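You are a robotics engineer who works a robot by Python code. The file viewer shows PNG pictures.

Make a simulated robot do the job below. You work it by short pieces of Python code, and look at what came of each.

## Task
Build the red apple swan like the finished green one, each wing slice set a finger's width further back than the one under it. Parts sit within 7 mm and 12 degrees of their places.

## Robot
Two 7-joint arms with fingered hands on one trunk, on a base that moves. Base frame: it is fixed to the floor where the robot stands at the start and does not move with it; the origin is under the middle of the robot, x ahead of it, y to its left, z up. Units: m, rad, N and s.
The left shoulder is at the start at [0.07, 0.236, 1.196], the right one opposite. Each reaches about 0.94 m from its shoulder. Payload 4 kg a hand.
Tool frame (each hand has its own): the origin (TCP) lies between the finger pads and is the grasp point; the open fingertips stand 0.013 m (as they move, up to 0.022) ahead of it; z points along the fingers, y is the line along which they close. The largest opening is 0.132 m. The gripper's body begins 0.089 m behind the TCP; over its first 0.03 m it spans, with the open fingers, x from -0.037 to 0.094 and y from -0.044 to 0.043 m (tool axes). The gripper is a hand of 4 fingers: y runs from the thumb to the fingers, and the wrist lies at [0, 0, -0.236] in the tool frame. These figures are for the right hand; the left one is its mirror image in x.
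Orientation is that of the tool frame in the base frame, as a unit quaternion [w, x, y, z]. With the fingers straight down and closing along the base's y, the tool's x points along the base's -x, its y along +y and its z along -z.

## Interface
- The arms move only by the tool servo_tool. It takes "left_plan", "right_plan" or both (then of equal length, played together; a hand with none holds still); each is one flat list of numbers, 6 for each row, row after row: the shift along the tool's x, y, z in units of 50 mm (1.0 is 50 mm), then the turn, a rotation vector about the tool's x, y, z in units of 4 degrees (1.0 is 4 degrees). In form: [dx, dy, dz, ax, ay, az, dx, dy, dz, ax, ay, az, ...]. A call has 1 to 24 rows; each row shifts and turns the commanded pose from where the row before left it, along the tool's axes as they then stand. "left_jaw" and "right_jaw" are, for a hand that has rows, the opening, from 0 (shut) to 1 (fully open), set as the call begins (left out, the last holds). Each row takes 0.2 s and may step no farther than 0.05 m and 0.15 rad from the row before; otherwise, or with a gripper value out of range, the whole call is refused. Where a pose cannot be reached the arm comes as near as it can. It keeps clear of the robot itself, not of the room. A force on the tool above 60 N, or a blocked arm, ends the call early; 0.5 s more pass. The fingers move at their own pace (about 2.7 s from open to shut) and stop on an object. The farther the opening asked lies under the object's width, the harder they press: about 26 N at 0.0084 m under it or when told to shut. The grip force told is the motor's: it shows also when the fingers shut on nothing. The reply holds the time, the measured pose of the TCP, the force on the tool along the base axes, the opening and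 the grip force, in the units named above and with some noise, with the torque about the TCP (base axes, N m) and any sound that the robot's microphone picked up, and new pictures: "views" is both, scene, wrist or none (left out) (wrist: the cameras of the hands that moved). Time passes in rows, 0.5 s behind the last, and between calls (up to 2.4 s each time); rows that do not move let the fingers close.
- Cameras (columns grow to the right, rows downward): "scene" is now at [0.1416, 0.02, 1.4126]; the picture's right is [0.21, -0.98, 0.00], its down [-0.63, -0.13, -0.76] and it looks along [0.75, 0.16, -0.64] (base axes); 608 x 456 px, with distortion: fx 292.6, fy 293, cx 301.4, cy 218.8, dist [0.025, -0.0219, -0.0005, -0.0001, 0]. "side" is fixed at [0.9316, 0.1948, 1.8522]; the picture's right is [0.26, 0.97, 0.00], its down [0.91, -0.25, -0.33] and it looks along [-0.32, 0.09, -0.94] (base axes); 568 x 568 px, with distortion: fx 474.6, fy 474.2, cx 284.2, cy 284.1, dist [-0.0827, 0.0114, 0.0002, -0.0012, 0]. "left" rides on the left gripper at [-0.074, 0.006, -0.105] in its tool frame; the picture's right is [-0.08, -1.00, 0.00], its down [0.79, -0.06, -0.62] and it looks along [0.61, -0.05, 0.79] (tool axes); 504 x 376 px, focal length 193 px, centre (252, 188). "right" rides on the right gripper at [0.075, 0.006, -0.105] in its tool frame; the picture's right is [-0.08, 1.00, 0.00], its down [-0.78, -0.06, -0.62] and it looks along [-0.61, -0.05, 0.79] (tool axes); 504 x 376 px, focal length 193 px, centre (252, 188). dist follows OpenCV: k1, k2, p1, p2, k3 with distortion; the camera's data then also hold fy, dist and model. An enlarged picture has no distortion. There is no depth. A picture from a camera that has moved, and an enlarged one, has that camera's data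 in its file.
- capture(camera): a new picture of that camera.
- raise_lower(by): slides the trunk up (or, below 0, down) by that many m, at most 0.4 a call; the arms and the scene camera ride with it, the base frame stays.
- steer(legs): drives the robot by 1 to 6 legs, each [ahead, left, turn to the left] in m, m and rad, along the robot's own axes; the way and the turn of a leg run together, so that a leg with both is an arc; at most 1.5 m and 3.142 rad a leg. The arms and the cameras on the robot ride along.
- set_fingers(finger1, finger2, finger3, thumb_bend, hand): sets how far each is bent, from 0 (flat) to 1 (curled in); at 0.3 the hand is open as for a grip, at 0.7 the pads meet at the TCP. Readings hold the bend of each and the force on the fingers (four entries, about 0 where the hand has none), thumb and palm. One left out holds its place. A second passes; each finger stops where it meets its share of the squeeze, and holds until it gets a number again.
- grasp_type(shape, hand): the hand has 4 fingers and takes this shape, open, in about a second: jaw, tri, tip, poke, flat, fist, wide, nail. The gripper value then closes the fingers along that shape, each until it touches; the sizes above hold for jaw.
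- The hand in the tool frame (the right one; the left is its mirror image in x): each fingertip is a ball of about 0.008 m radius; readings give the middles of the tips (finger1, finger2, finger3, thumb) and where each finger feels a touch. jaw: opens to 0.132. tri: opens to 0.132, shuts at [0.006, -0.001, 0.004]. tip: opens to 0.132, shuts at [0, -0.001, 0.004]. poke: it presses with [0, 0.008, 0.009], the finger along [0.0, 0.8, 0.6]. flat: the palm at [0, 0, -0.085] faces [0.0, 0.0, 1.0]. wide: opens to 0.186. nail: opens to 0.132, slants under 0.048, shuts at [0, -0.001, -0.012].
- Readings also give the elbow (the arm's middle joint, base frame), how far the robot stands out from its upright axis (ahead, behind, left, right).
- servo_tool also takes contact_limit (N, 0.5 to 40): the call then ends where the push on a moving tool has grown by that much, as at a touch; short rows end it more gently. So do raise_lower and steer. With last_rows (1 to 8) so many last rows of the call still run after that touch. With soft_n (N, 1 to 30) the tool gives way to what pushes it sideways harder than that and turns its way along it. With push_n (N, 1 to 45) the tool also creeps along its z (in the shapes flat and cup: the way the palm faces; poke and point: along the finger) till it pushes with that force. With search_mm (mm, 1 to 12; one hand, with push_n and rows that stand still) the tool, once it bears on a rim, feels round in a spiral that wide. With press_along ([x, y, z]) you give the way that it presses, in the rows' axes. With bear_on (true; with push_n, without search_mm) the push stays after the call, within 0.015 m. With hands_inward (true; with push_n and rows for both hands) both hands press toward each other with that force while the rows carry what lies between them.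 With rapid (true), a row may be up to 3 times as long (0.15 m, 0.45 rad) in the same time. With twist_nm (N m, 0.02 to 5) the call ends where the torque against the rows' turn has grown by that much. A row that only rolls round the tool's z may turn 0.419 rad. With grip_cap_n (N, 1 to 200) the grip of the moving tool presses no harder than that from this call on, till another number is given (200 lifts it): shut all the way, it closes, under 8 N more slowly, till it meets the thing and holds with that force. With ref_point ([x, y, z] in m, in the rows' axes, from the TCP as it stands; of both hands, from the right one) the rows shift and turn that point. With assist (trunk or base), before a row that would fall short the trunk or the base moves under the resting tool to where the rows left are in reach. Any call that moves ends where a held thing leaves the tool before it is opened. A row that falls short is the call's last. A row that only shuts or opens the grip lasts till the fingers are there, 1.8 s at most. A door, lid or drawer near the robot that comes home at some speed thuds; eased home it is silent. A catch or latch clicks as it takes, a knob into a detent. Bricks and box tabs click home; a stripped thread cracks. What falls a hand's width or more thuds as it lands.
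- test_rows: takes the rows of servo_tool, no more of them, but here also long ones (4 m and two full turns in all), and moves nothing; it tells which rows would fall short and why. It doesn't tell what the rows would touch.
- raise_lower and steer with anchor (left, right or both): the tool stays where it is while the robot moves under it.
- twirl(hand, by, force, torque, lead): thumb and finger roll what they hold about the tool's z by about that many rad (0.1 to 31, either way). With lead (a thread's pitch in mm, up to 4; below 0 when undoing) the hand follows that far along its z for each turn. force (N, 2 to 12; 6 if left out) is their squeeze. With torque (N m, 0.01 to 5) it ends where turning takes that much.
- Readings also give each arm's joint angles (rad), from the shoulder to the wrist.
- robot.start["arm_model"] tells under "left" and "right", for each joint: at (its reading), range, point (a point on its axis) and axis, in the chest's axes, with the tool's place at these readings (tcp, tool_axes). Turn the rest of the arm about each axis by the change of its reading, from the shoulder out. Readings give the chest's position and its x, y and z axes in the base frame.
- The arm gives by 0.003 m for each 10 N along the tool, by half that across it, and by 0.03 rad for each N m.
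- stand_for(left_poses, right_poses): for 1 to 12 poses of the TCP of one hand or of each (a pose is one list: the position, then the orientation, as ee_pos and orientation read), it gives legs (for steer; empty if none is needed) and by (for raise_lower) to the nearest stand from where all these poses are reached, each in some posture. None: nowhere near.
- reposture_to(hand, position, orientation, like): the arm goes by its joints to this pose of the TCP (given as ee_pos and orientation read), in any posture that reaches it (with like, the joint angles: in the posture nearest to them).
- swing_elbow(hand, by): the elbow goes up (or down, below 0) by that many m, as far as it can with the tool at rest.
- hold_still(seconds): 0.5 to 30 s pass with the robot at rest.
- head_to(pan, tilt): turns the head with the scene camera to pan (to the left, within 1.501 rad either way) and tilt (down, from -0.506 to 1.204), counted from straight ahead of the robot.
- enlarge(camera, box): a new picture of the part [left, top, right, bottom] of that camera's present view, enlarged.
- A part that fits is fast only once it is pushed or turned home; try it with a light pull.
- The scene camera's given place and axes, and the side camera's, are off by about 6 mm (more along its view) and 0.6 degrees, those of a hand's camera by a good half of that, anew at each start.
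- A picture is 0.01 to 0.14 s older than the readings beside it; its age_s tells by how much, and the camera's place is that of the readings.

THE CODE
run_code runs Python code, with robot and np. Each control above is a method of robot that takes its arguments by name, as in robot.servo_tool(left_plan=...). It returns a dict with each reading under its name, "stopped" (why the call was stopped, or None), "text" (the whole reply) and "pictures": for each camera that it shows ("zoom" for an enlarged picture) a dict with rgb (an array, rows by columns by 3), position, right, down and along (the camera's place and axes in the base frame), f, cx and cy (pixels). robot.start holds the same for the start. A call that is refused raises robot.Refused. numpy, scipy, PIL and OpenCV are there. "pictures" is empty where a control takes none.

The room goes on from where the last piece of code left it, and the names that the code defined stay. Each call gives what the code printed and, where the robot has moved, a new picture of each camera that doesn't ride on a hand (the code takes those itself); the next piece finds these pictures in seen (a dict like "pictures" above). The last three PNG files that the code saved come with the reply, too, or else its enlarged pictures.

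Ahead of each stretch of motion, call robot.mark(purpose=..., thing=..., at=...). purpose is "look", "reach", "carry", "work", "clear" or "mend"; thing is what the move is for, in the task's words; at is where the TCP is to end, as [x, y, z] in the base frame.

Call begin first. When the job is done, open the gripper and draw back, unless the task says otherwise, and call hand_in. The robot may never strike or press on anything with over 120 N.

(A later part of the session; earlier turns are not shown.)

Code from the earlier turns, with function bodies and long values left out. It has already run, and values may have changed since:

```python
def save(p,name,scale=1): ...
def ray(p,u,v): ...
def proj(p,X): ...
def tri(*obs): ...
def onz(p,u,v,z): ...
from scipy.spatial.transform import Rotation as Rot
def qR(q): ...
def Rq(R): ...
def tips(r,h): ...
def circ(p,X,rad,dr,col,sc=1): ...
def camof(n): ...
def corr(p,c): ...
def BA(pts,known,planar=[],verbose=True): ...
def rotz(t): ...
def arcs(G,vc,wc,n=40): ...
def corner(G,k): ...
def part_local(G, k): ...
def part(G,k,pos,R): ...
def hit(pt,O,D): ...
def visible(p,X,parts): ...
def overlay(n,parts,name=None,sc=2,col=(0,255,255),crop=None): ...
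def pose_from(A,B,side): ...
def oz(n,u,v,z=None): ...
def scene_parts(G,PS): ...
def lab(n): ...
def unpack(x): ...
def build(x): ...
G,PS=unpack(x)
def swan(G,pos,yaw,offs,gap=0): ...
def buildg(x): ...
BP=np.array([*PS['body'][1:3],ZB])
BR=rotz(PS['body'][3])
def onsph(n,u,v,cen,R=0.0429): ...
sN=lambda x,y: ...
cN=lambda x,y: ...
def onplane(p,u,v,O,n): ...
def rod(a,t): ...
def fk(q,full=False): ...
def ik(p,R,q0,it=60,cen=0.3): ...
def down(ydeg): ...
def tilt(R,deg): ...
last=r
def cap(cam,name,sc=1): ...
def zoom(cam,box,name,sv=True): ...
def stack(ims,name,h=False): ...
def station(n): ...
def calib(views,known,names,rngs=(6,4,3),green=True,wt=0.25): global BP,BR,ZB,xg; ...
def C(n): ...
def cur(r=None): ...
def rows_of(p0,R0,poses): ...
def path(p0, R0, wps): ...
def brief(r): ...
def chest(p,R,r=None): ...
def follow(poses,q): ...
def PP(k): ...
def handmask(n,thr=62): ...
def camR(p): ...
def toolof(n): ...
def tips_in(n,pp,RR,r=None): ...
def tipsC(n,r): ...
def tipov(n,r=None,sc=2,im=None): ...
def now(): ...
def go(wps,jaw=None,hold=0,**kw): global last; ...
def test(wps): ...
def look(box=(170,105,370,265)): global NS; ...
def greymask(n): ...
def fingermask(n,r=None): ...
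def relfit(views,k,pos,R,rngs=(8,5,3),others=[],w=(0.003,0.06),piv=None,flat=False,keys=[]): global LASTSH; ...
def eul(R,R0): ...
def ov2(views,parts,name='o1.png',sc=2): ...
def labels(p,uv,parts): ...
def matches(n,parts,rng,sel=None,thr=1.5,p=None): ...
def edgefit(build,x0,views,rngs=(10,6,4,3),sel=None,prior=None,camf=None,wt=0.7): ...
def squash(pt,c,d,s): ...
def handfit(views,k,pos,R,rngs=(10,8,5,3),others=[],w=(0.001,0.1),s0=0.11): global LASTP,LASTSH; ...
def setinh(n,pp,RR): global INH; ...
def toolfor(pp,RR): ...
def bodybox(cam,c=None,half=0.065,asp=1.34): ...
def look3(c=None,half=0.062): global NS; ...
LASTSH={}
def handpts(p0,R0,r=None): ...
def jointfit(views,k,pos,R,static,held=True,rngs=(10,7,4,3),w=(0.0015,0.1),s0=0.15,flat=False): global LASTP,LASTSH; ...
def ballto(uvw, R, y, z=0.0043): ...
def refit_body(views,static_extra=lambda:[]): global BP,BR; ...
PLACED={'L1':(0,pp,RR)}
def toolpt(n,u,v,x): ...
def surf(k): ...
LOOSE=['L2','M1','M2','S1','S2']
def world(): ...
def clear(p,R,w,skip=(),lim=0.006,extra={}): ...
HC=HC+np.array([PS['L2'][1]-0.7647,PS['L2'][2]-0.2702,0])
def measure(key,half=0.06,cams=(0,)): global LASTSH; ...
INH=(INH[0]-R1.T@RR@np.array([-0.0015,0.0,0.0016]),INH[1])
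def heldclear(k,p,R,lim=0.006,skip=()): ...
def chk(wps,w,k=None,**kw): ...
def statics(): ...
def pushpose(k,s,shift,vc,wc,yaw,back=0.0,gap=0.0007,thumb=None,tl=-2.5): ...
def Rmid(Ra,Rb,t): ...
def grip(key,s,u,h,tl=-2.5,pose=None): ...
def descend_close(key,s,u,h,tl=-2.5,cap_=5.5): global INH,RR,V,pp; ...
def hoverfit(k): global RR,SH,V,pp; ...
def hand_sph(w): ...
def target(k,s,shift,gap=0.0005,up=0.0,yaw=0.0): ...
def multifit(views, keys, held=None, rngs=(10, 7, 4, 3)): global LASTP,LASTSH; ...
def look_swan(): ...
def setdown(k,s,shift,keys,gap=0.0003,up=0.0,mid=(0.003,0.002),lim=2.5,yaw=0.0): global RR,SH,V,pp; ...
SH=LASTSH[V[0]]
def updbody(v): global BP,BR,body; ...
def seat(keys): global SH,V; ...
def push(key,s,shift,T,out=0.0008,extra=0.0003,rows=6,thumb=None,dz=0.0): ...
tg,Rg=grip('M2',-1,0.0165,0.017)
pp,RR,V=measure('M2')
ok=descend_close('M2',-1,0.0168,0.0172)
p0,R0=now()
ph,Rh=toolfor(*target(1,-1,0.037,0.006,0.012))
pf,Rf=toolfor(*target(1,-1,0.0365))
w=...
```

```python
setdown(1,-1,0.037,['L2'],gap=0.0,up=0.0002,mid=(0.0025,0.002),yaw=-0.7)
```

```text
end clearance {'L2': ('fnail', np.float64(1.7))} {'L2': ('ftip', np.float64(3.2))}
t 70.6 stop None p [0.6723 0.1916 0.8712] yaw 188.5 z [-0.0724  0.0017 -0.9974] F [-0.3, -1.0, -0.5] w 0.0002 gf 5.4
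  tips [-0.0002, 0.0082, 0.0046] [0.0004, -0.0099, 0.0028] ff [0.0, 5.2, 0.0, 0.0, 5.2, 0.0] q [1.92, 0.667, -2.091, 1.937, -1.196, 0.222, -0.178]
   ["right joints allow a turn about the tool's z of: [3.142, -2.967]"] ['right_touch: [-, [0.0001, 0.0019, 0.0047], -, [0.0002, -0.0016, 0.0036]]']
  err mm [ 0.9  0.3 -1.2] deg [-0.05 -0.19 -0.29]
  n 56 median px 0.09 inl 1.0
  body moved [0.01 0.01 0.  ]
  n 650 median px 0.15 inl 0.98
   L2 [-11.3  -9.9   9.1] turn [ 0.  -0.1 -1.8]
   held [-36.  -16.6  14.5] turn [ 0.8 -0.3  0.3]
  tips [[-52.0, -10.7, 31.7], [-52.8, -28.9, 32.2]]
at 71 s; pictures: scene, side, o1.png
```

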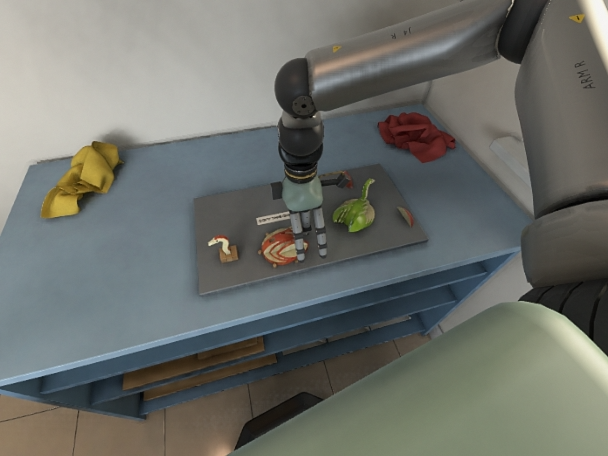

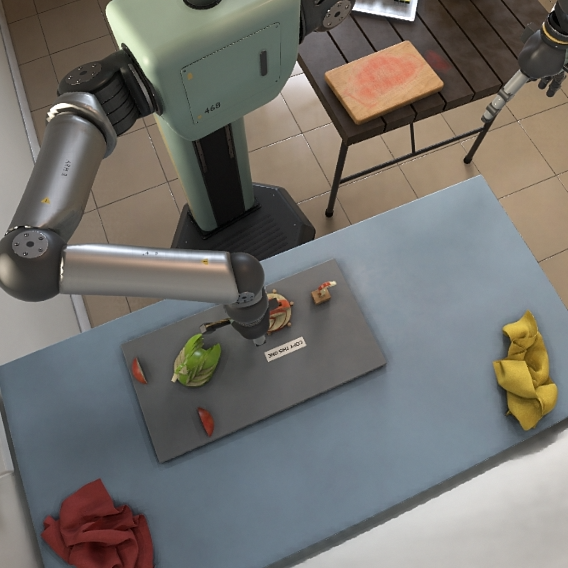

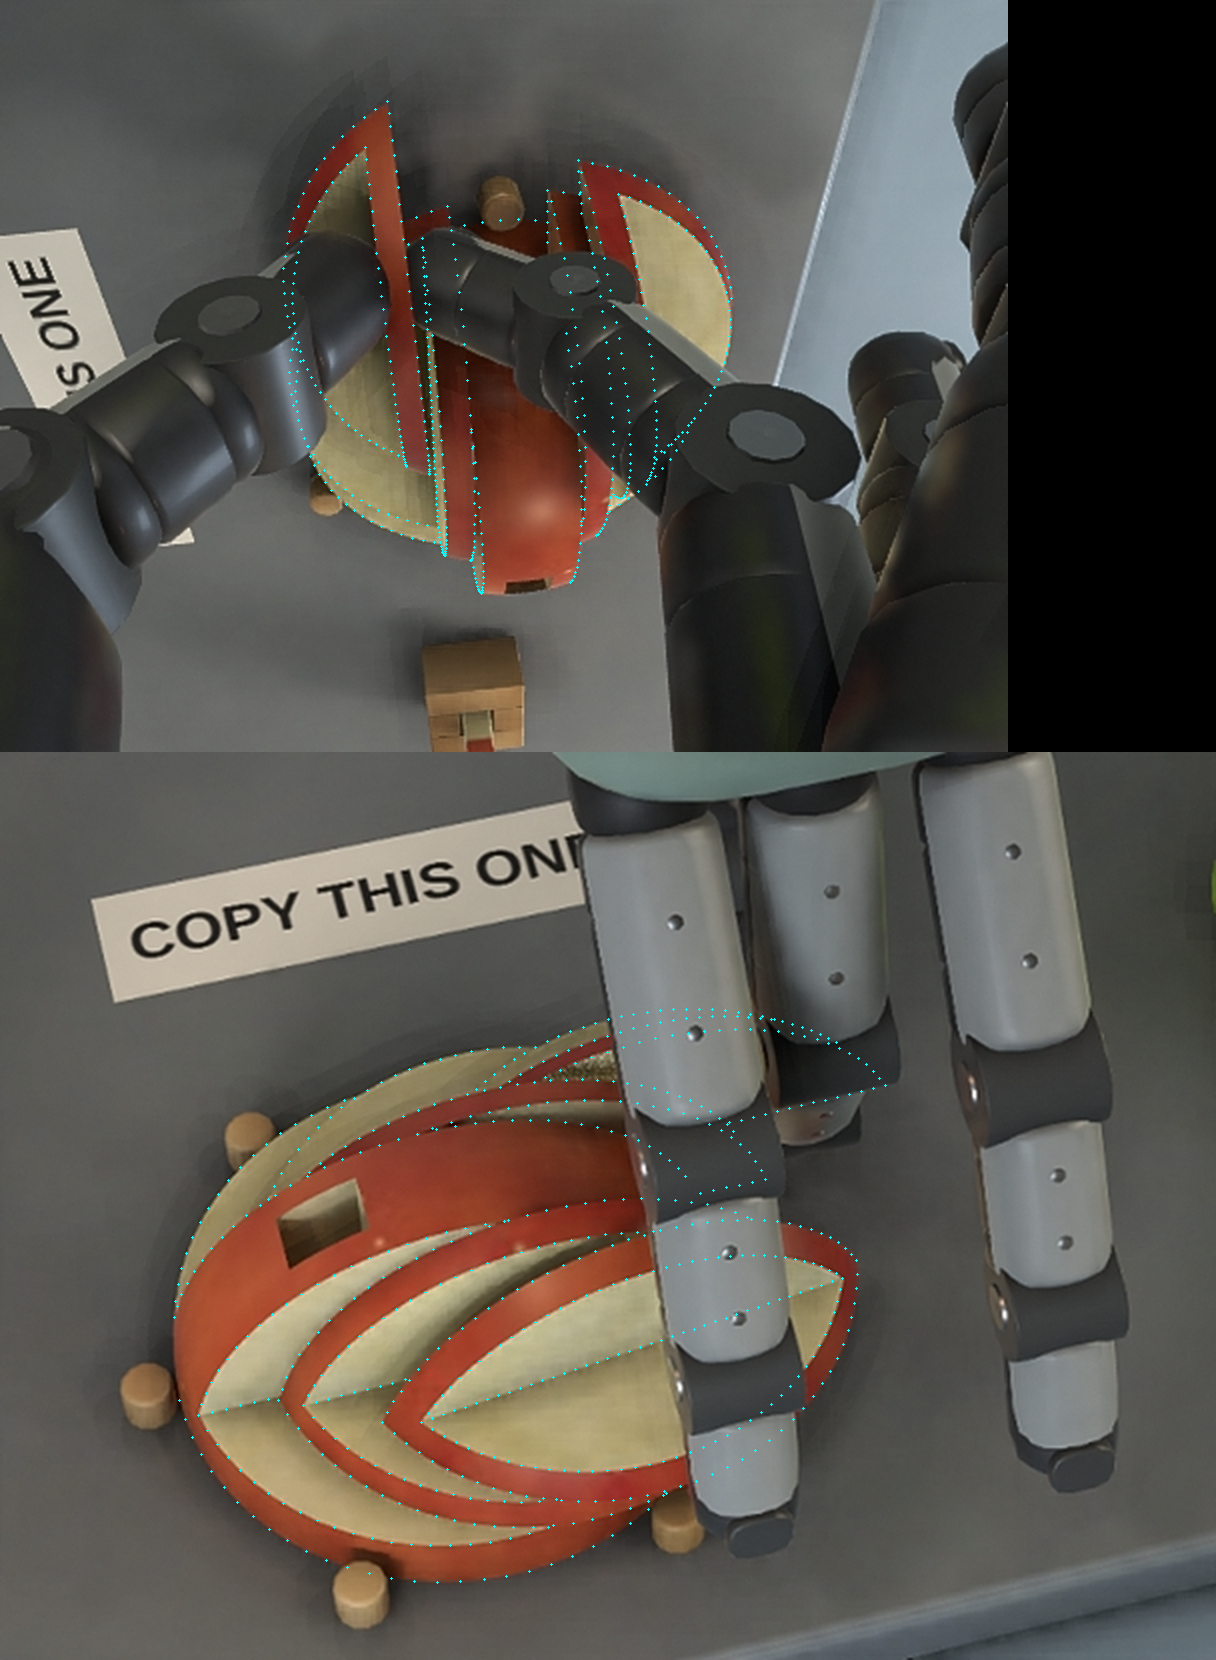

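```python
def presshome(k,s,keys,d,yaw=0.0,rows=2):
    global V,pp,RR,SH
    p1,R1=now()
    go([(p1+BR@np.array(d),rotz(np.radians(yaw))@R1,rows)],contact_limit=2.5)
    V=look_swan();updbody(V[2]);p1,R1=toolof(V[0])
    pp,RR=multifit(V,keys,(k,p1+SH+R1@INH[0],R1@INH[1]));ov2(V[:2],LASTP);SH=LASTSH[V[0]];print('  tips',((tipsC(V[0],last)[[1,3]]+SH-BP)@BR*1000).round(1).tolist())
presshome(1,-1,['L2'],[-0.0004,0.0023,-0.0002],0.3)
```

```text
t 71.5 stop None p [0.6693 0.1909 0.8704] yaw 188.6 z [-0.0739  0.003  -0.9973] F [-0.3, 0.2, 1.5] w 0.0002 gf 5.5
  tips [-0.0002, 0.0082, 0.0046] [-0.0002, -0.0102, 0.0035] ff [0.0, 5.1, 0.0, 0.0, 5.3, 0.0] q [1.92, 0.668, -2.089, 1.948, -1.196, 0.216, -0.169]
   ["right joints allow a turn about the tool's z of: [3.142, -2.967]"] ['right_touch: [-, [-0.0004, 0.0022, 0.0043], -, [-0.0001, -0.0021, 0.0042]]']
  err mm [0.4 2.2 1. ] deg [ 0.06  0.   -0.38]
  n 55 median px 0.09 inl 1.0
  body moved [ 0.   -0.    0.01]
  n 600 median px 0.15 inl 0.99
   L2 [-11.3  -9.    9.1] turn [ 0.  -0.1  0. ]
   held [-35.4 -14.   14.3] turn [ 1.  -1.1 -0.2]
  tips [[-51.4, -7.7, 31.5], [-51.6, -26.1, 31.3]]
at 71 s; pictures: scene, side, o1.png
```

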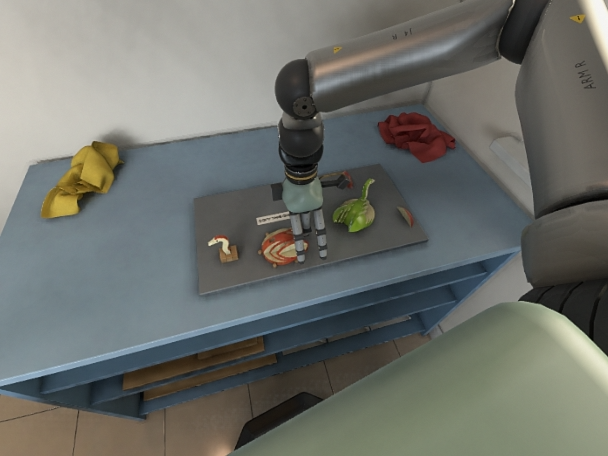

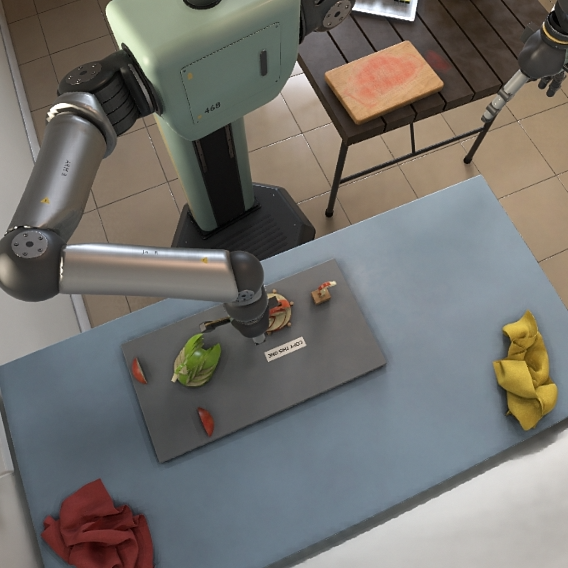

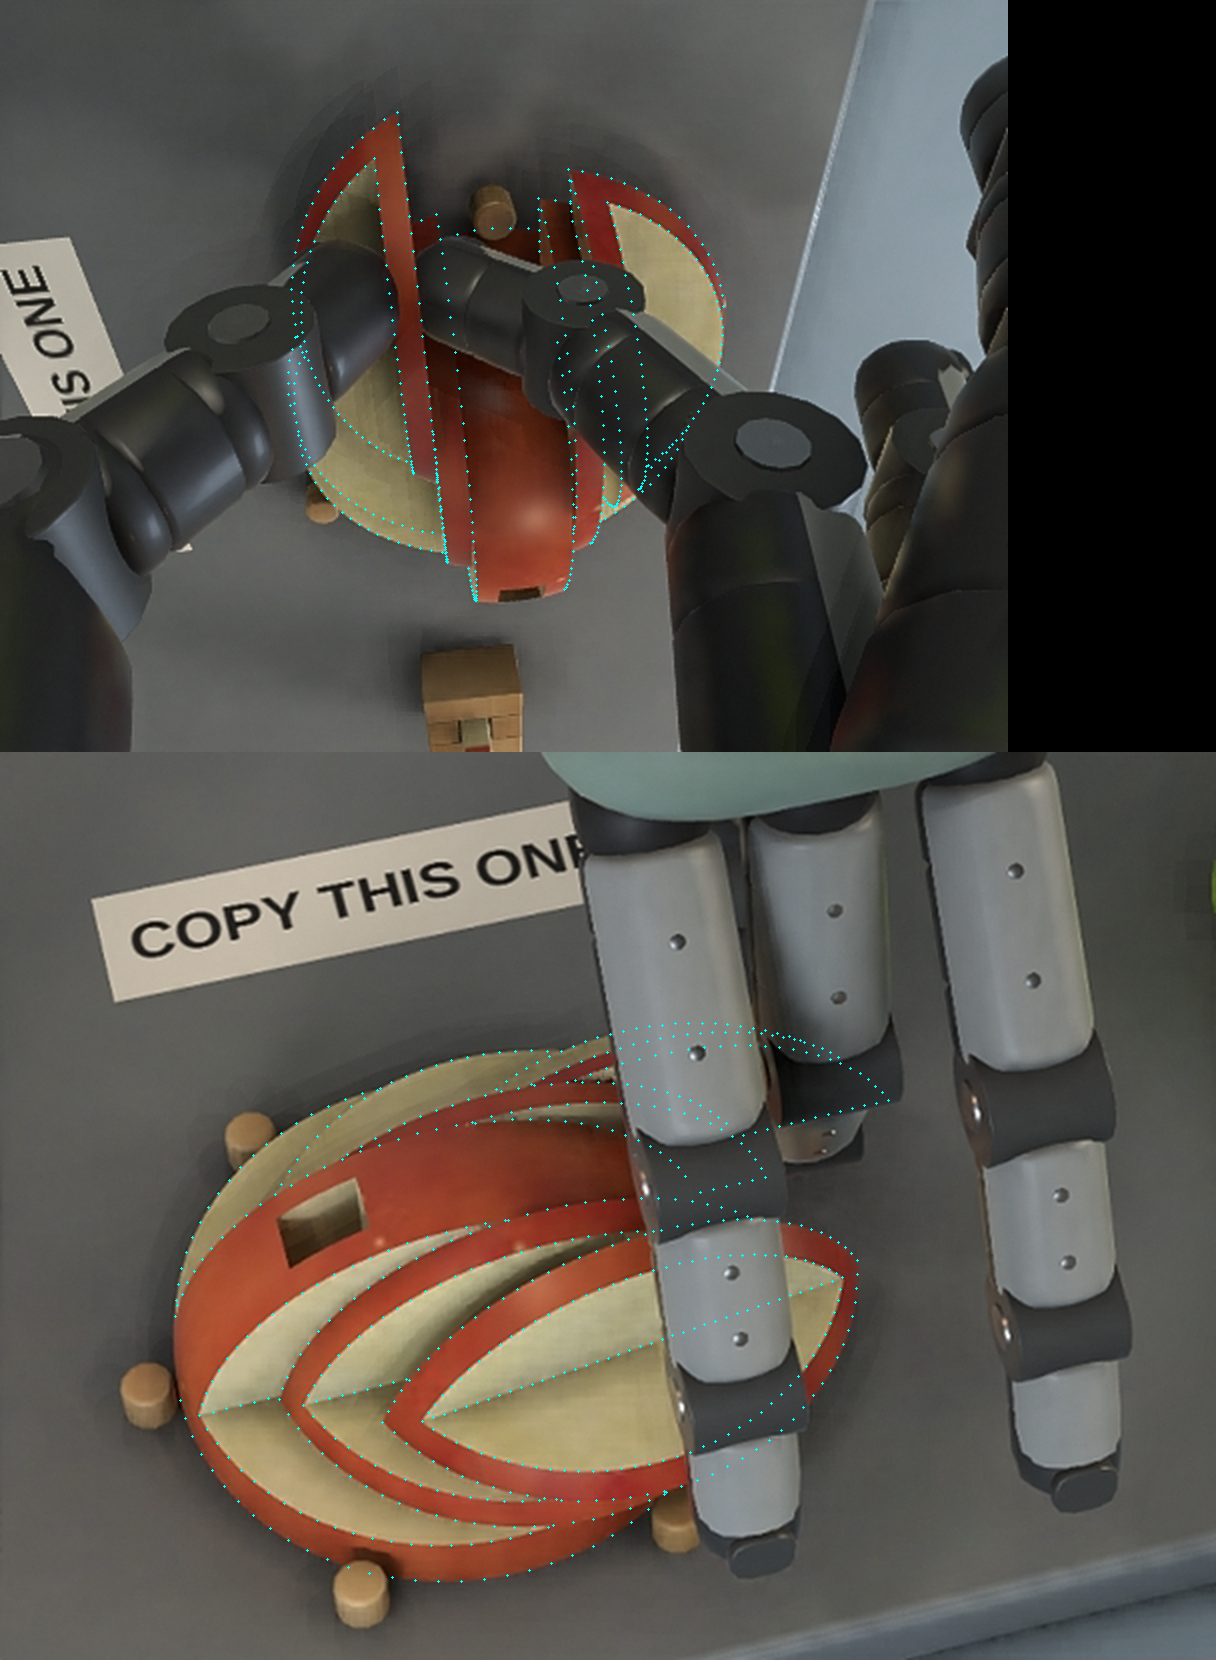

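```python
sh=-((pp-BP)@BR)[0];PLACED['M2']=(1,*target(1,-1,sh,0.0))
p1,R1=now();ps,Rs=pushpose(1,-1,sh,0.019,0.0158,22,back=0.004,gap=0);pe_,_=pushpose(1,-1,0.024,0.019,0.0158,22,gap=0.001)
print('end of push',clear(pe_,Rs,0.0095,extra={'M2':(1,*target(1,-1,0.024,0.0005))}))
ps=ps-SH;print((ps-p1)@BR)
w=[(p1,R1,3),(p1+BR@np.array([-0.016,0,0.001]),R1,2),(np.array([*(p1+BR@np.array([-0.032,0.002,0]))[:2],p1[2]-0.002]),Rmid(R1,Rs,0.6),2),(ps,Rs,2)]
chk(w,0.0105)
robot.mark(purpose='work',thing='second medium red wing slice',at=[float(a) for a in pe_])
r=go(w,jaw=0.085)
T=seat(['L2','M2'])
```

```text
end of push {'M2': ('ttip', np.float64(0.4))}
[-0.0358  0.0064 -0.0122]
  clearance {'L2': ('ftip', 2.8, 0), 'M1': ('flnk', 5.8, 0), 'M2': ('tnail', 0.7, 0)}
t 74.6 stop None p [0.6695 0.1551 0.8587] yaw 211.3 z [-0.0376 -0.0179 -0.9991] F [0.4, 0.0, 1.2] w 0.0096 gf 0.0
  tips [-0.0001, 0.0139, 0.0058] [0.0, -0.0149, 0.0038] ff [0.0, 0.0, 0.0, 0.0, 0.1, 0.1] q [1.941, 0.744, -2.15, 2.014, -1.187, 0.145, -0.593]
   ["right joints allow a turn about the tool's z of: [3.665, -2.443]"] []
  err mm [ 0.1 -0.6  0.5] deg [ 0.33 -0.14  0.43]
  n 79 median px 0.13 inl 1.0
  body moved [-0.02 -0.01 -0.05]
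  n 1032 median px 0.15 inl 1.0
   L2 [-11.3  -9.    9.1] turn [ 0.  -0.1 -0.1]
   M2 [-35.2 -14.4  14. ] turn [ 0.   0.  -1.8]
  tips [[-93.5, 2.6, 18.8], [-82.5, -24.1, 19.7]]
at 75 s; pictures: scene, side, o1.png
```

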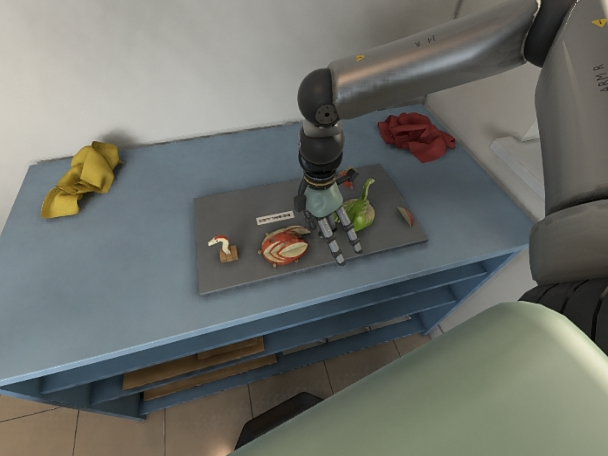

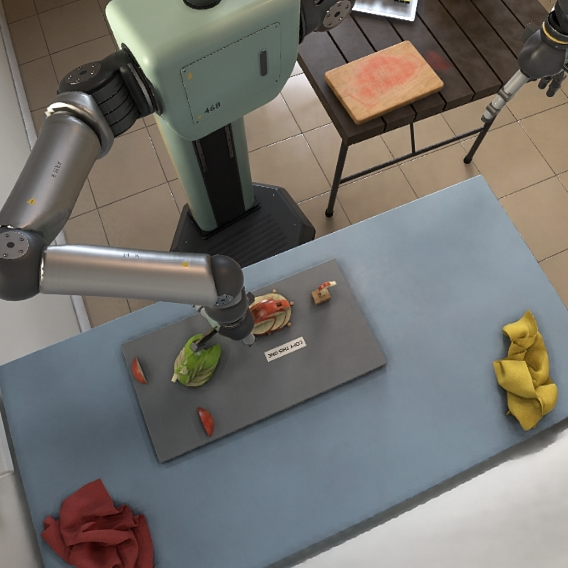

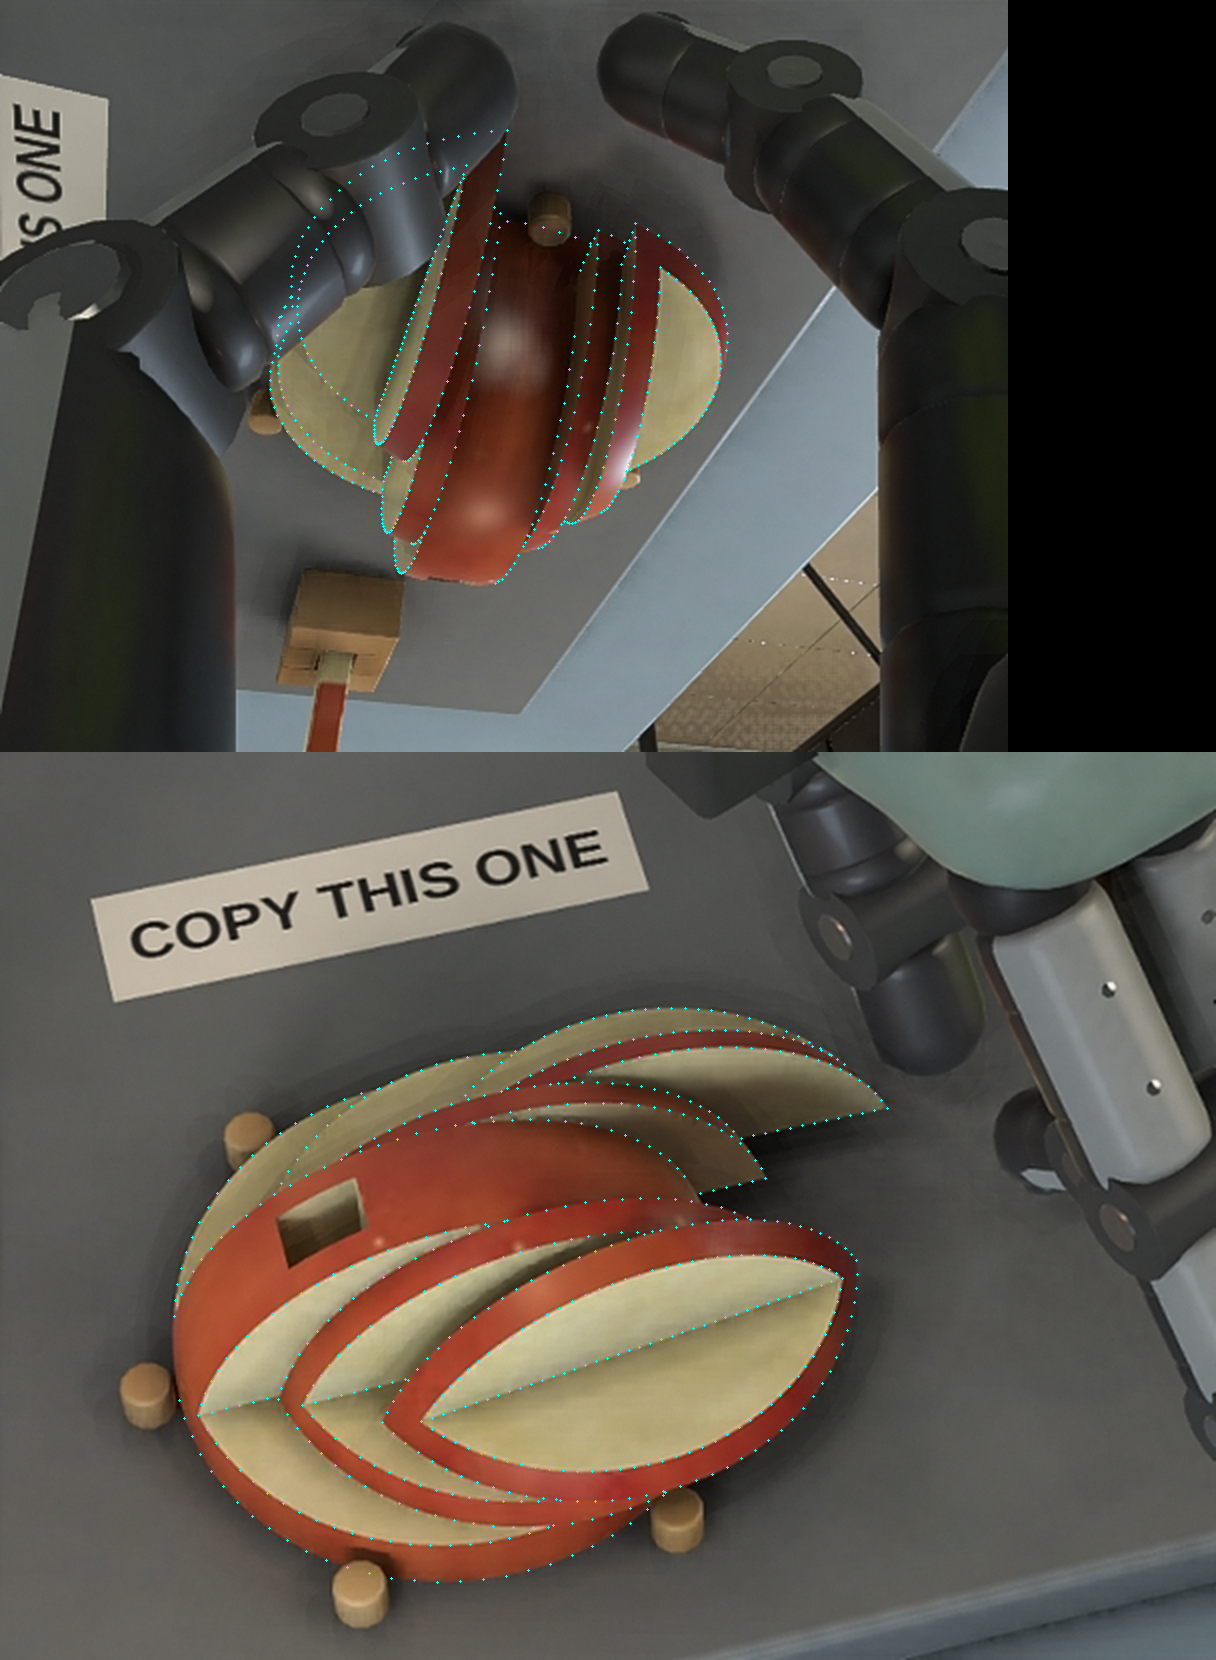

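```python
push('M2',-1,0.024,T,out=0.0012,extra=0.0003,dz=-0.001,rows=7)
T=seat(['L2','M2'])
```

```text
push [16.3 -1.2 -1. ]
t 76.3 stop None p [0.6697 0.1711 0.8578] yaw 211.3 z [-0.0378 -0.0223 -0.999 ] F [0.7, 0.3, -0.3] w 0.0096 gf 0.0
  tips [-0.0001, 0.0139, 0.0058] [0.0, -0.0149, 0.0038] ff [0.1, 0.0, 0.1, 0.0, 0.0, 0.0] q [1.923, 0.696, -2.133, 1.991, -1.185, 0.152, -0.562]
   ["right joints allow a turn about the tool's z of: [3.491, -2.443]"] []
  err mm [0.4 0.8 1.1] deg [-0.13  0.22 -0.18]
  n 68 median px 0.14 inl 1.0
  body moved [ 0.02 -0.    0.06]
  n 957 median px 0.16 inl 0.99
   L2 [-11.3  -9.    9.1] turn [ 0.  -0.1 -0.1]
   M2 [-24.5 -16.9  14. ] turn [ 0.   0.  -6.8]
  tips [[-76.6, 0.5, 17.5], [-65.7, -26.2, 18.3]]
at 76 s; pictures: scene, side, o1.png
```

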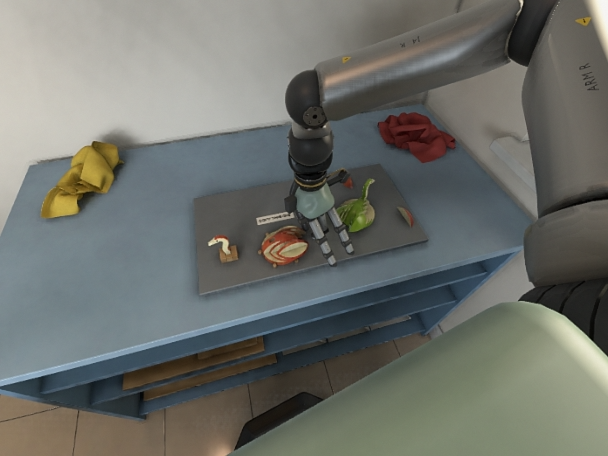

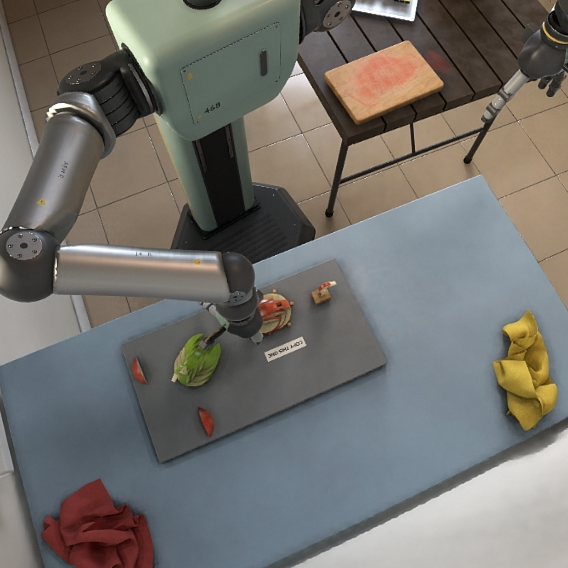

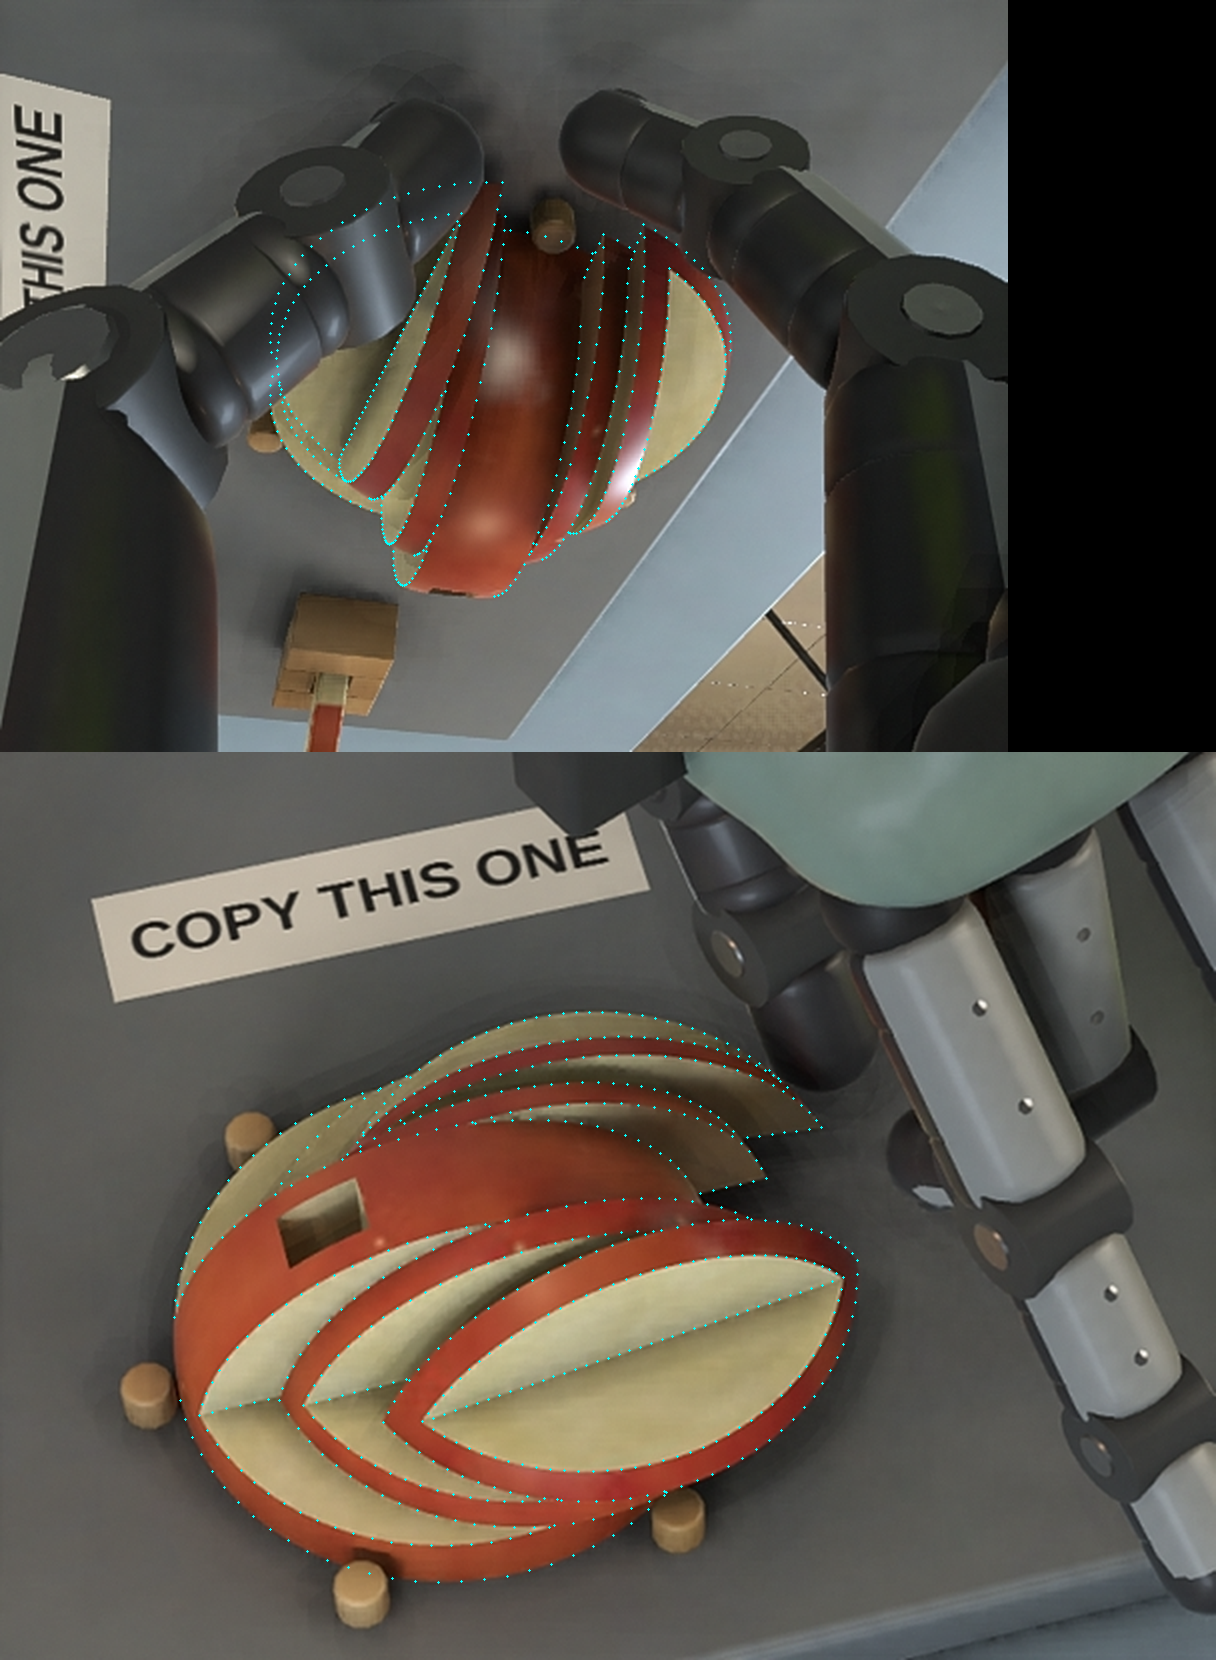

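```python
from scipy.optimize import brentq
g_=np.random.default_rng(0).uniform([-.035,.019,.019],[.035,.039,.039],(600000,3));g_=g_[np.linalg.norm(g_,axis=1)<.0429];print('wedge com',g_.mean(0)*1000)
def wedge_grip(ub,hb,roll,s,pose,dalpha=0.0):
    # thumb on the flat back, finger on the skin; returns TCP pose and the opening at first touch
    wb=0.019+hb;rho=np.hypot(ub,wb);e=np.array([-s*ub,0,wb])/rho;vh=np.array([0,1.,0]);R_=G['a']
    phi=brentq(lambda f:np.arctan2(R_*np.sin(f)-rho,R_*np.cos(f)-0.019)-f/2,0.7,1.1)+np.radians(dalpha)
    Tt=rho*e+(0.019-0.0093)*vh;Tf=(R_+0.0082)*(np.cos(phi)*vh+np.sin(phi)*e);d=Tf-Tt;L=np.linalg.norm(d);d/=L
    z=np.array([0,0,-1.]);z-=d*(z@d);z/=np.linalg.norm(z);Rl=np.stack([np.cross(d,z),d,z],1)
    Rl=tilt(Rl@Rot.from_rotvec([0,np.radians(roll),0]).as_matrix(),-4.5)
    p,R=pose;mid=p+R@((Tt+Tf)/2-[0,.019,.019]);Rg=R@Rl
    return mid-Rg@np.array([0,-0.0007,0.004]),Rg,L-0.0175
for roll in (0,15,25,-15):
    tg,Rg,op=wedge_grip(0.009,0.0123,roll,1,PP('S1'));print(roll,tg,'z',Rg[:,2],'open',round(op*1000,1),{k:(v[0],float(v[1])) for k,v in clear(tg,Rg,op+0.005,lim=0.03).items()})
    print('   ik',ik(*chest(tg,Rg),[1.97,1.29,-2.12,1.87,-1.38,0.05,-2.46]))
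for roll in (0,10,-10,-20):
    tg,Rg,op=wedge_grip(0.009,0.0123,roll,-1,PP('S2'));print(roll,tg,'z',Rg[:,2],'open',round(op*1000,1),{k:(v[0],float(v[1])) for k,v in clear(tg,Rg,op+0.005,lim=0.03).items()})
    print('   ik',ik(*chest(tg,Rg),[1.87,0.71,-2.24,1.28,-1.18,0.35,0.7]))
```

```text
wedge com [-0.0115 25.2161 25.2578]
0 [ 0.7079 -0.0616  0.8563] z [ 0.1629 -0.4692 -0.8679] open 4.0 {'S1': ('ftip', 2.0), 'g': ('tknk', 20.7), 'g-10': ('tknk', 20.9), 'g-11': ('tknk', 25.1), 'gneck': ('cam', 6.9), 'board': ('tnail', 0.5)}
   ik (array([ 2.0951,  0.802 , -2.5445,  2.0531, -1.3652, -0.1755, -2.0401]), np.float64(1.8792119276405323e-16), np.float64(0.02109149460618065))
15 [ 0.7069 -0.062   0.8562] z [ 0.4019 -0.3709 -0.8372] open 4.0 {'S1': ('ftip', 1.9), 'g': ('tknk', 26.1), 'g-10': ('tknk', 26.7), 'gneck': ('cam', 15.2), 'board': ('tnail', 0.1)}
   ik (array([ 2.0682,  1.0046, -2.481 ,  2.2476, -1.3996, -0.5479, -1.9935]), np.float64(3.3033322064752794e-16), np.float64(0.06644957454658762))
25 [ 0.7063 -0.0623  0.856 ] z [ 0.5478 -0.2934 -0.7835] open 4.0 {'S1': ('ftip', 1.9), 'g': ('tknk', 29.9), 'board': ('tnail', 0.2)}
   ik (array([ 1.9303,  1.195 , -2.3335,  2.3388, -1.433 , -0.8261, -2.0537]), np.float64(1.9847408530512554e-15), np.float64(0.03303327994331817))
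-15 [ 0.7089 -0.0613  0.8562] z [-0.0856 -0.5402 -0.8372] open 4.0 {'S1': ('ftip', 2.0), 'g': ('tknk', 15.4), 'g-10': ('tknk', 15.7), 'g-11': ('tknk', 20.8), 'g-12': ('tknk', 29.0), 'gneck': ('palm', -10.8), 'board': ('tnail', 0.1)}
   ik (array([ 2.0257,  0.6411, -2.5656,  1.7976, -1.3964,  0.1474, -2.166 ]), np.float64(0.00036819546466153807), np.float64(0.0))
0 [0.849  0.043  0.8563] z [-0.0175  0.4964 -0.8679] open 4.0 {'S2': ('ftip', 2.0), 'gneck': ('cam', 19.1), 'board': ('tnail', 0.5)}
   ik (array([ 1.6186,  1.0466, -1.8651,  1.2478, -1.0605,  0.5521,  0.5803]), np.float64(4.1842626514833204e-16), np.float64(0.40558500305307876))
10 [0.8497 0.043  0.8563] z [-0.1903  0.4838 -0.8542] open 4.0 {'S2': ('ftip', 2.0), 'board': ('tnail', 0.1)}
   ik (array([ 1.7058,  0.8176, -2.1676,  0.9547, -1.1087,  0.8986,  0.4807]), np.float64(1.1596594192132541e-15), np.float64(0.3573757788587606))
-10 [0.8483 0.043  0.8563] z [ 0.1557  0.4961 -0.8542] open 4.0 {'S2': ('ftip', 1.9), 'gneck': ('cam', 0.5), 'board': ('tnail', 0.1)}
   ik (array([ 1.477 ,  1.2052, -1.6617,  1.4846, -0.9486,  0.3133,  0.6575]), np.float64(1.2287770901882711e-16), np.float64(0.5175280806791526))
-20 [0.8476 0.043  0.8561] z [ 0.3241  0.4828 -0.8136] open 4.0 {'S2': ('ftip', 1.9), 'gneck': ('cam', -7.9), 'board': ('tnail', 0.1)}
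   ik (array([ 1.3559,  1.3206, -1.5731,  1.6782, -0.7764,  0.1187,  0.7078]), np.float64(3.4005043544915003e-16), np.float64(0.6896964403967012))
at 76 s; pictures: none, as the robot has not moved
```

```python
def wedge_place(s,shift,gap,up,kappa=0.0,yaw=0.0):
    p,R=target(2,s,shift,gap,up,yaw);K=Rot.from_rotvec([-np.radians(kappa),0,0]).as_matrix()
    return p+[0,0,0.0195*np.sin(np.radians(kappa))],R@K
def seqik(seq,dz,q):
    r2=dict(last);r2['chest position']=np.array(last['chest position'])+[0,0,dz];p0,R0=now();p0=p0+[0,0,0.05]
    for nm,(p,R) in seq:
        ms=[];es=[]
        for a,b in path(p0,R0,[(p,R,14)]):
            q,e,m=ik(*chest(a,b,r2),q,it=22);ms.append(m);es.append(e)
        print('  ',nm,q.round(2),'end margin',round(ms[-1],2),'err',round(es[-1],4),'max err',round(max(es),4));p0,R0=p,R
def inh_of(tg,Rg,pose): return (Rg.T@(pose[0]-tg),Rg.T@pose[1])
g1=wedge_grip(0.009,0.0123,20,1,PP('S1'))[:2];INH=inh_of(*g1,PP('S1'));pl1=toolfor(*wedge_place(1,0.036,0.001,0.011,10))
g2=wedge_grip(0.009,0.0123,0,-1,PP('S2'))[:2];INH=inh_of(*g2,PP('S2'));pl2=toolfor(*wedge_place(-1,0.036,0.001,0.013,10))
nk=(HC+[0,0,0.06],down(8))
for dz in (0,0.1,0.18):
    print(dz);seqik([('S1',g1),('place',pl1),('S2',g2),('place',pl2),('neck',nk)],dz,np.array(last['right_joint angles']))
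print(last['chest position'],last['trunk travel left (down, up)'])
```

```text
0
   S1 [ 2.04  1.08 -2.45  2.3  -1.41 -0.68 -2.01] end margin 0.06 err 0.0 max err 0.0
   place [ 2.07  0.11 -2.41  1.73 -1.21  0.68 -0.25] end margin 0.15 err 0.0 max err 0.0003
   S2 [ 1.63  1.05 -1.88  1.25 -1.05  0.56  0.59] end margin 0.42 err 0.0 max err 0.0
   place [ 1.82  0.66 -1.9   2.21 -1.42 -0.27  3.  ] end margin 0.0 err 0.1188 max err 0.1188
   neck [ 1.71  0.27 -1.71  1.69 -1.45  0.12  3.  ] end margin 0.0 err 0.0487 max err 0.1157
0.1
   S1 [ 1.5   1.12 -2.14  2.1  -1.26 -0.92 -2.18] end margin 0.2 err 0.0 max err 0.0
   place [ 1.8   0.11 -2.39  1.59 -1.22  0.5  -0.26] end margin 0.17 err 0.0 max err 0.0
   S2 [ 1.34  0.96 -1.75  1.08 -0.95  0.52  0.49] end margin 0.52 err 0.0 max err 0.0
   place [ 1.41  0.68 -1.74  2.06 -1.46 -0.58  3.  ] end margin 0.0 err 0.0786 max err 0.0786
   neck [ 1.49  0.26 -1.74  1.59 -1.38 -0.08  3.  ] end margin 0.0 err 0.0245 max err 0.0767
0.18
   S1 [ 1.15  1.1  -1.94  1.91 -0.97 -1.03 -2.48] end margin 0.5 err 0.0 max err 0.0
   place [ 1.58  0.09 -2.37  1.4  -1.25  0.37 -0.34] end margin 0.2 err 0.0 max err 0.0
   S2 [ 1.15  0.82 -1.68  0.83 -0.89  0.55  0.37] end margin 0.57 err 0.0 max err 0.0
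   place [ 1.13  0.68 -1.62  1.9  -1.35 -0.78  3.  ] end margin 0.0 err 0.0106 max err 0.0106
   neck [ 1.38  0.22 -1.83  1.47 -1.25 -0.16  2.99] end margin 0.01 err 0.0 max err 0.0165
[0.1606, 0.2324, 1.1973] [-0.675, 0.265]
at 76 s; pictures: none, as the robot has not moved
```

```python
for roll in (0,20,30):
    tg,Rg,op=wedge_grip(0.009,0.0123,roll,1,PP('S2'));print('S2',roll,'z',Rg[:,2],{k:(v[0],float(v[1])) for k,v in clear(tg,Rg,op+0.005,lim=0.03).items()})
for roll in (0,10,20):
    tg,Rg,op=wedge_grip(0.009,0.0123,roll,-1,PP('S1'));print('S1',roll,'z',Rg[:,2],{k:(v[0],float(v[1])) for k,v in clear(tg,Rg,op+0.005,lim=0.03).items()})
g1=wedge_grip(0.009,0.0123,25,1,PP('S2'))[:2];INH=inh_of(*g1,PP('S2'));pl1=toolfor(*wedge_place(1,0.036,0.001,0.011,10))
g2=wedge_grip(0.009,0.0123,5,-1,PP('S1'))[:2];INH=inh_of(*g2,PP('S1'));pl2=toolfor(*wedge_place(-1,0.036,0.001,0.013,10))
for dz in (0,0.1,0.18):
    print(dz);seqik([('S2',g1),('place',pl1),('S1',g2),('place',pl2),('neck',(nk[0],down(8.7)))],dz,np.array(last['right_joint angles']))
```

```text
S2 0 z [-0.1505  0.4734 -0.8679] {'S2': ('ftip', 2.0), 'board': ('tnail', 0.5)}
S2 20 z [-0.4676  0.3456 -0.8136] {'S2': ('ftip', 1.9), 'board': ('tnail', 0.1)}
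S2 30 z [-0.6082  0.268  -0.7471] {'S2': ('ftip', 1.9), 'board': ('tnail', 0.3)}
S1 0 z [ 0.0306 -0.4958 -0.8679] {'S1': ('ftip', 2.0), 'g': ('tknk', 22.8), 'g-10': ('tknk', 23.3), 'g-11': ('tknk', 27.4), 'gneck': ('cam', 17.2), 'board': ('tnail', 0.5)}
S1 10 z [ 0.203  -0.4786 -0.8542] {'S1': ('ftip', 2.0), 'g': ('tknk', 25.8), 'g-10': ('tknk', 26.1), 'g-11': ('tknk', 29.7), 'gneck': ('cam', 19.0), 'board': ('tnail', 0.1)}
S1 20 z [ 0.3694 -0.4491 -0.8136] {'S1': ('ftip', 2.0), 'g': ('tknk', 29.0), 'g-10': ('tknk', 29.2), 'gneck': ('cam', 28.6), 'board': ('tnail', 0.1)}
0
   S2 [ 1.78  0.47 -2.57  0.76 -0.52  1.62  0.64] end margin 0.0 err 0.1984 max err 0.1984
   place [ 2.07  0.01 -2.45  1.7  -1.23  0.71 -0.24] end margin 0.12 err 0.0 max err 0.2225
   S1 [ 2.1   0.79 -2.57  2.09 -1.38 -0.13 -1.76] end margin 0.0 err 0.0001 max err 0.0001
   place [ 2.04  0.67 -2.17  2.26 -1.13 -0.26 -2.92] end margin 0.08 err 0.0 max err 0.0
   neck [ 2.07  0.14 -2.21  1.78 -0.93  0.38 -2.95] end margin 0.05 err 0.0 max err 0.0
0.1
   S2 [ 1.26  0.42 -2.57  0.16  0.03  1.74  1.1 ] end margin 0.0 err 0.0758 max err 0.1436
   place [ 1.57 -0.12 -2.57  1.01  1.47  2.01  2.7 ] end margin 0.0 err 0.2897 max err 0.2897
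   S1 [ 1.69  0.17 -2.57  1.35  1.47  2.01  1.68] end margin 0.0 err 0.5315 max err 0.5315
   place [ 1.79 -0.4  -2.57  1.27  1.47  2.01  1.22] end margin 0.0 err 0.6301 max err 0.6307
   neck [ 1.54 -0.39 -2.57  0.66  1.47  2.01  0.23] end margin 0.0 err 0.3981 max err 0.6189
0.18
   S2 [ 1.15  0.39 -2.57  0.14 -0.    1.63  1.05] end margin 0.0 err 0.0911 max err 0.1121
   place [ 1.32 -0.13 -2.57  0.65  1.47  2.01  2.47] end margin 0.0 err 0.292 max err 0.292
   S1 [ 1.43  0.16 -2.57  0.89  1.47  2.01  1.42] end margin 0.0 err 0.5186 max err 0.5186
   place [ 1.61 -0.4  -2.57  1.02  1.47  2.01  0.98] end margin 0.0 err 0.6227 max err 0.6374
   neck [ 1.07 -0.34 -2.57  0.03  1.47  2.01 -0.36] end margin 0.0 err 0.3257 max err 0.6096
at 76 s; pictures: none, as the robot has not moved
```

```python
for roll1,dz in ((0,0),(0,0.06),(0,0.12),(8,0.06)):
    g1=wedge_grip(0.009,0.0123,roll1,1,PP('S2'))[:2];INH=inh_of(*g1,PP('S2'));pl1=toolfor(*wedge_place(1,0.036,0.001,0.011,10))
    print(roll1,dz);seqik([('S2',g1),('place',pl1),('S1',g2),('place',pl2),('neck',(nk[0],down(8.7)))],dz,np.array(last['right_joint angles']))
g1=wedge_grip(0.009,0.0123,0,1,PP('S2'))[:2];p1,R1=now()
test([(p1+[0,0,0.06],R1,3),(g1[0]+[0,0,0.04],g1[1],17),(g1[0],g1[1],2)])
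```

```text
0 0
   S2 [ 1.7   0.96 -2.04  1.16 -1.12  0.71  0.29] end margin 0.34 err 0.0 max err 0.0
   place [ 2.02  0.48 -2.26  1.82 -1.16  0.6  -0.32] end margin 0.3 err 0.0 max err 0.0
   S1 [ 2.1   0.79 -2.57  2.09 -1.38 -0.13 -1.76] end margin 0.0 err 0.0001 max err 0.0001
   place [ 2.04  0.67 -2.17  2.26 -1.13 -0.26 -2.92] end margin 0.08 err 0.0 max err 0.0
   neck [ 2.07  0.14 -2.21  1.78 -0.93  0.38 -2.95] end margin 0.05 err 0.0 max err 0.0
0 0.06
   S2 [ 1.53  0.92 -1.95  1.07 -1.07  0.68  0.24] end margin 0.4 err 0.0 max err 0.0
   place [ 1.86  0.48 -2.23  1.76 -1.16  0.48 -0.35] end margin 0.31 err 0.0 max err 0.0
   S1 [ 1.89  0.79 -2.49  1.99 -1.35 -0.25 -1.76] end margin 0.07 err 0.0 max err 0.0
   place [ 1.85  0.66 -2.18  2.2  -1.09 -0.41 -2.98] end margin 0.02 err 0.0 max err 0.0
   neck [ 1.94  0.12 -2.23  1.73 -0.92  0.27 -2.98] end margin 0.03 err 0.0 max err 0.0
0 0.12
   S2 [ 1.37  0.85 -1.89  0.92 -1.02  0.68  0.18] end margin 0.44 err 0.0 max err 0.0
   place [ 1.7   0.47 -2.2   1.66 -1.15  0.38 -0.4 ] end margin 0.31 err 0.0 max err 0.0
   S1 [ 1.67  0.8  -2.39  1.86 -1.32 -0.36 -1.8 ] end margin 0.15 err 0.0 max err 0.0
   place [ 1.76  0.6  -2.29  2.11 -0.94 -0.51 -3.  ] end margin 0.0 err 0.0132 max err 0.0132
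   neck [ 1.81  0.09 -2.28  1.66 -0.87  0.18 -3.  ] end margin 0.0 err 0.0011 max err 0.0081
8 0.06
   S2 [ 1.58  0.71 -2.24  0.82 -1.1   0.97  0.18] end margin 0.33 err 0.0 max err 0.0
   place [ 1.89  0.33 -2.3   1.73 -1.17  0.51 -0.3 ] end margin 0.26 err 0.0 max err 0.0
   S1 [ 1.89  0.79 -2.5   1.99 -1.35 -0.25 -1.76] end margin 0.07 err 0.0 max err 0.0
   place [ 1.85  0.66 -2.18  2.2  -1.09 -0.41 -2.98] end margin 0.02 err 0.0 max err 0.0
   neck [ 1.94  0.12 -2.23  1.73 -0.92  0.27 -2.98] end margin 0.03 err 0.0 max err 0.0
every row is in reach
right fingertips at the last pose, as now bent (base frame): [[0.781, 0.112, 0.916], [0.823, 0.055, 0.857], [0.825, 0.125, 0.913], [0.831, 0.03, 0.844]]
at 76 s; pictures: scene, side
```

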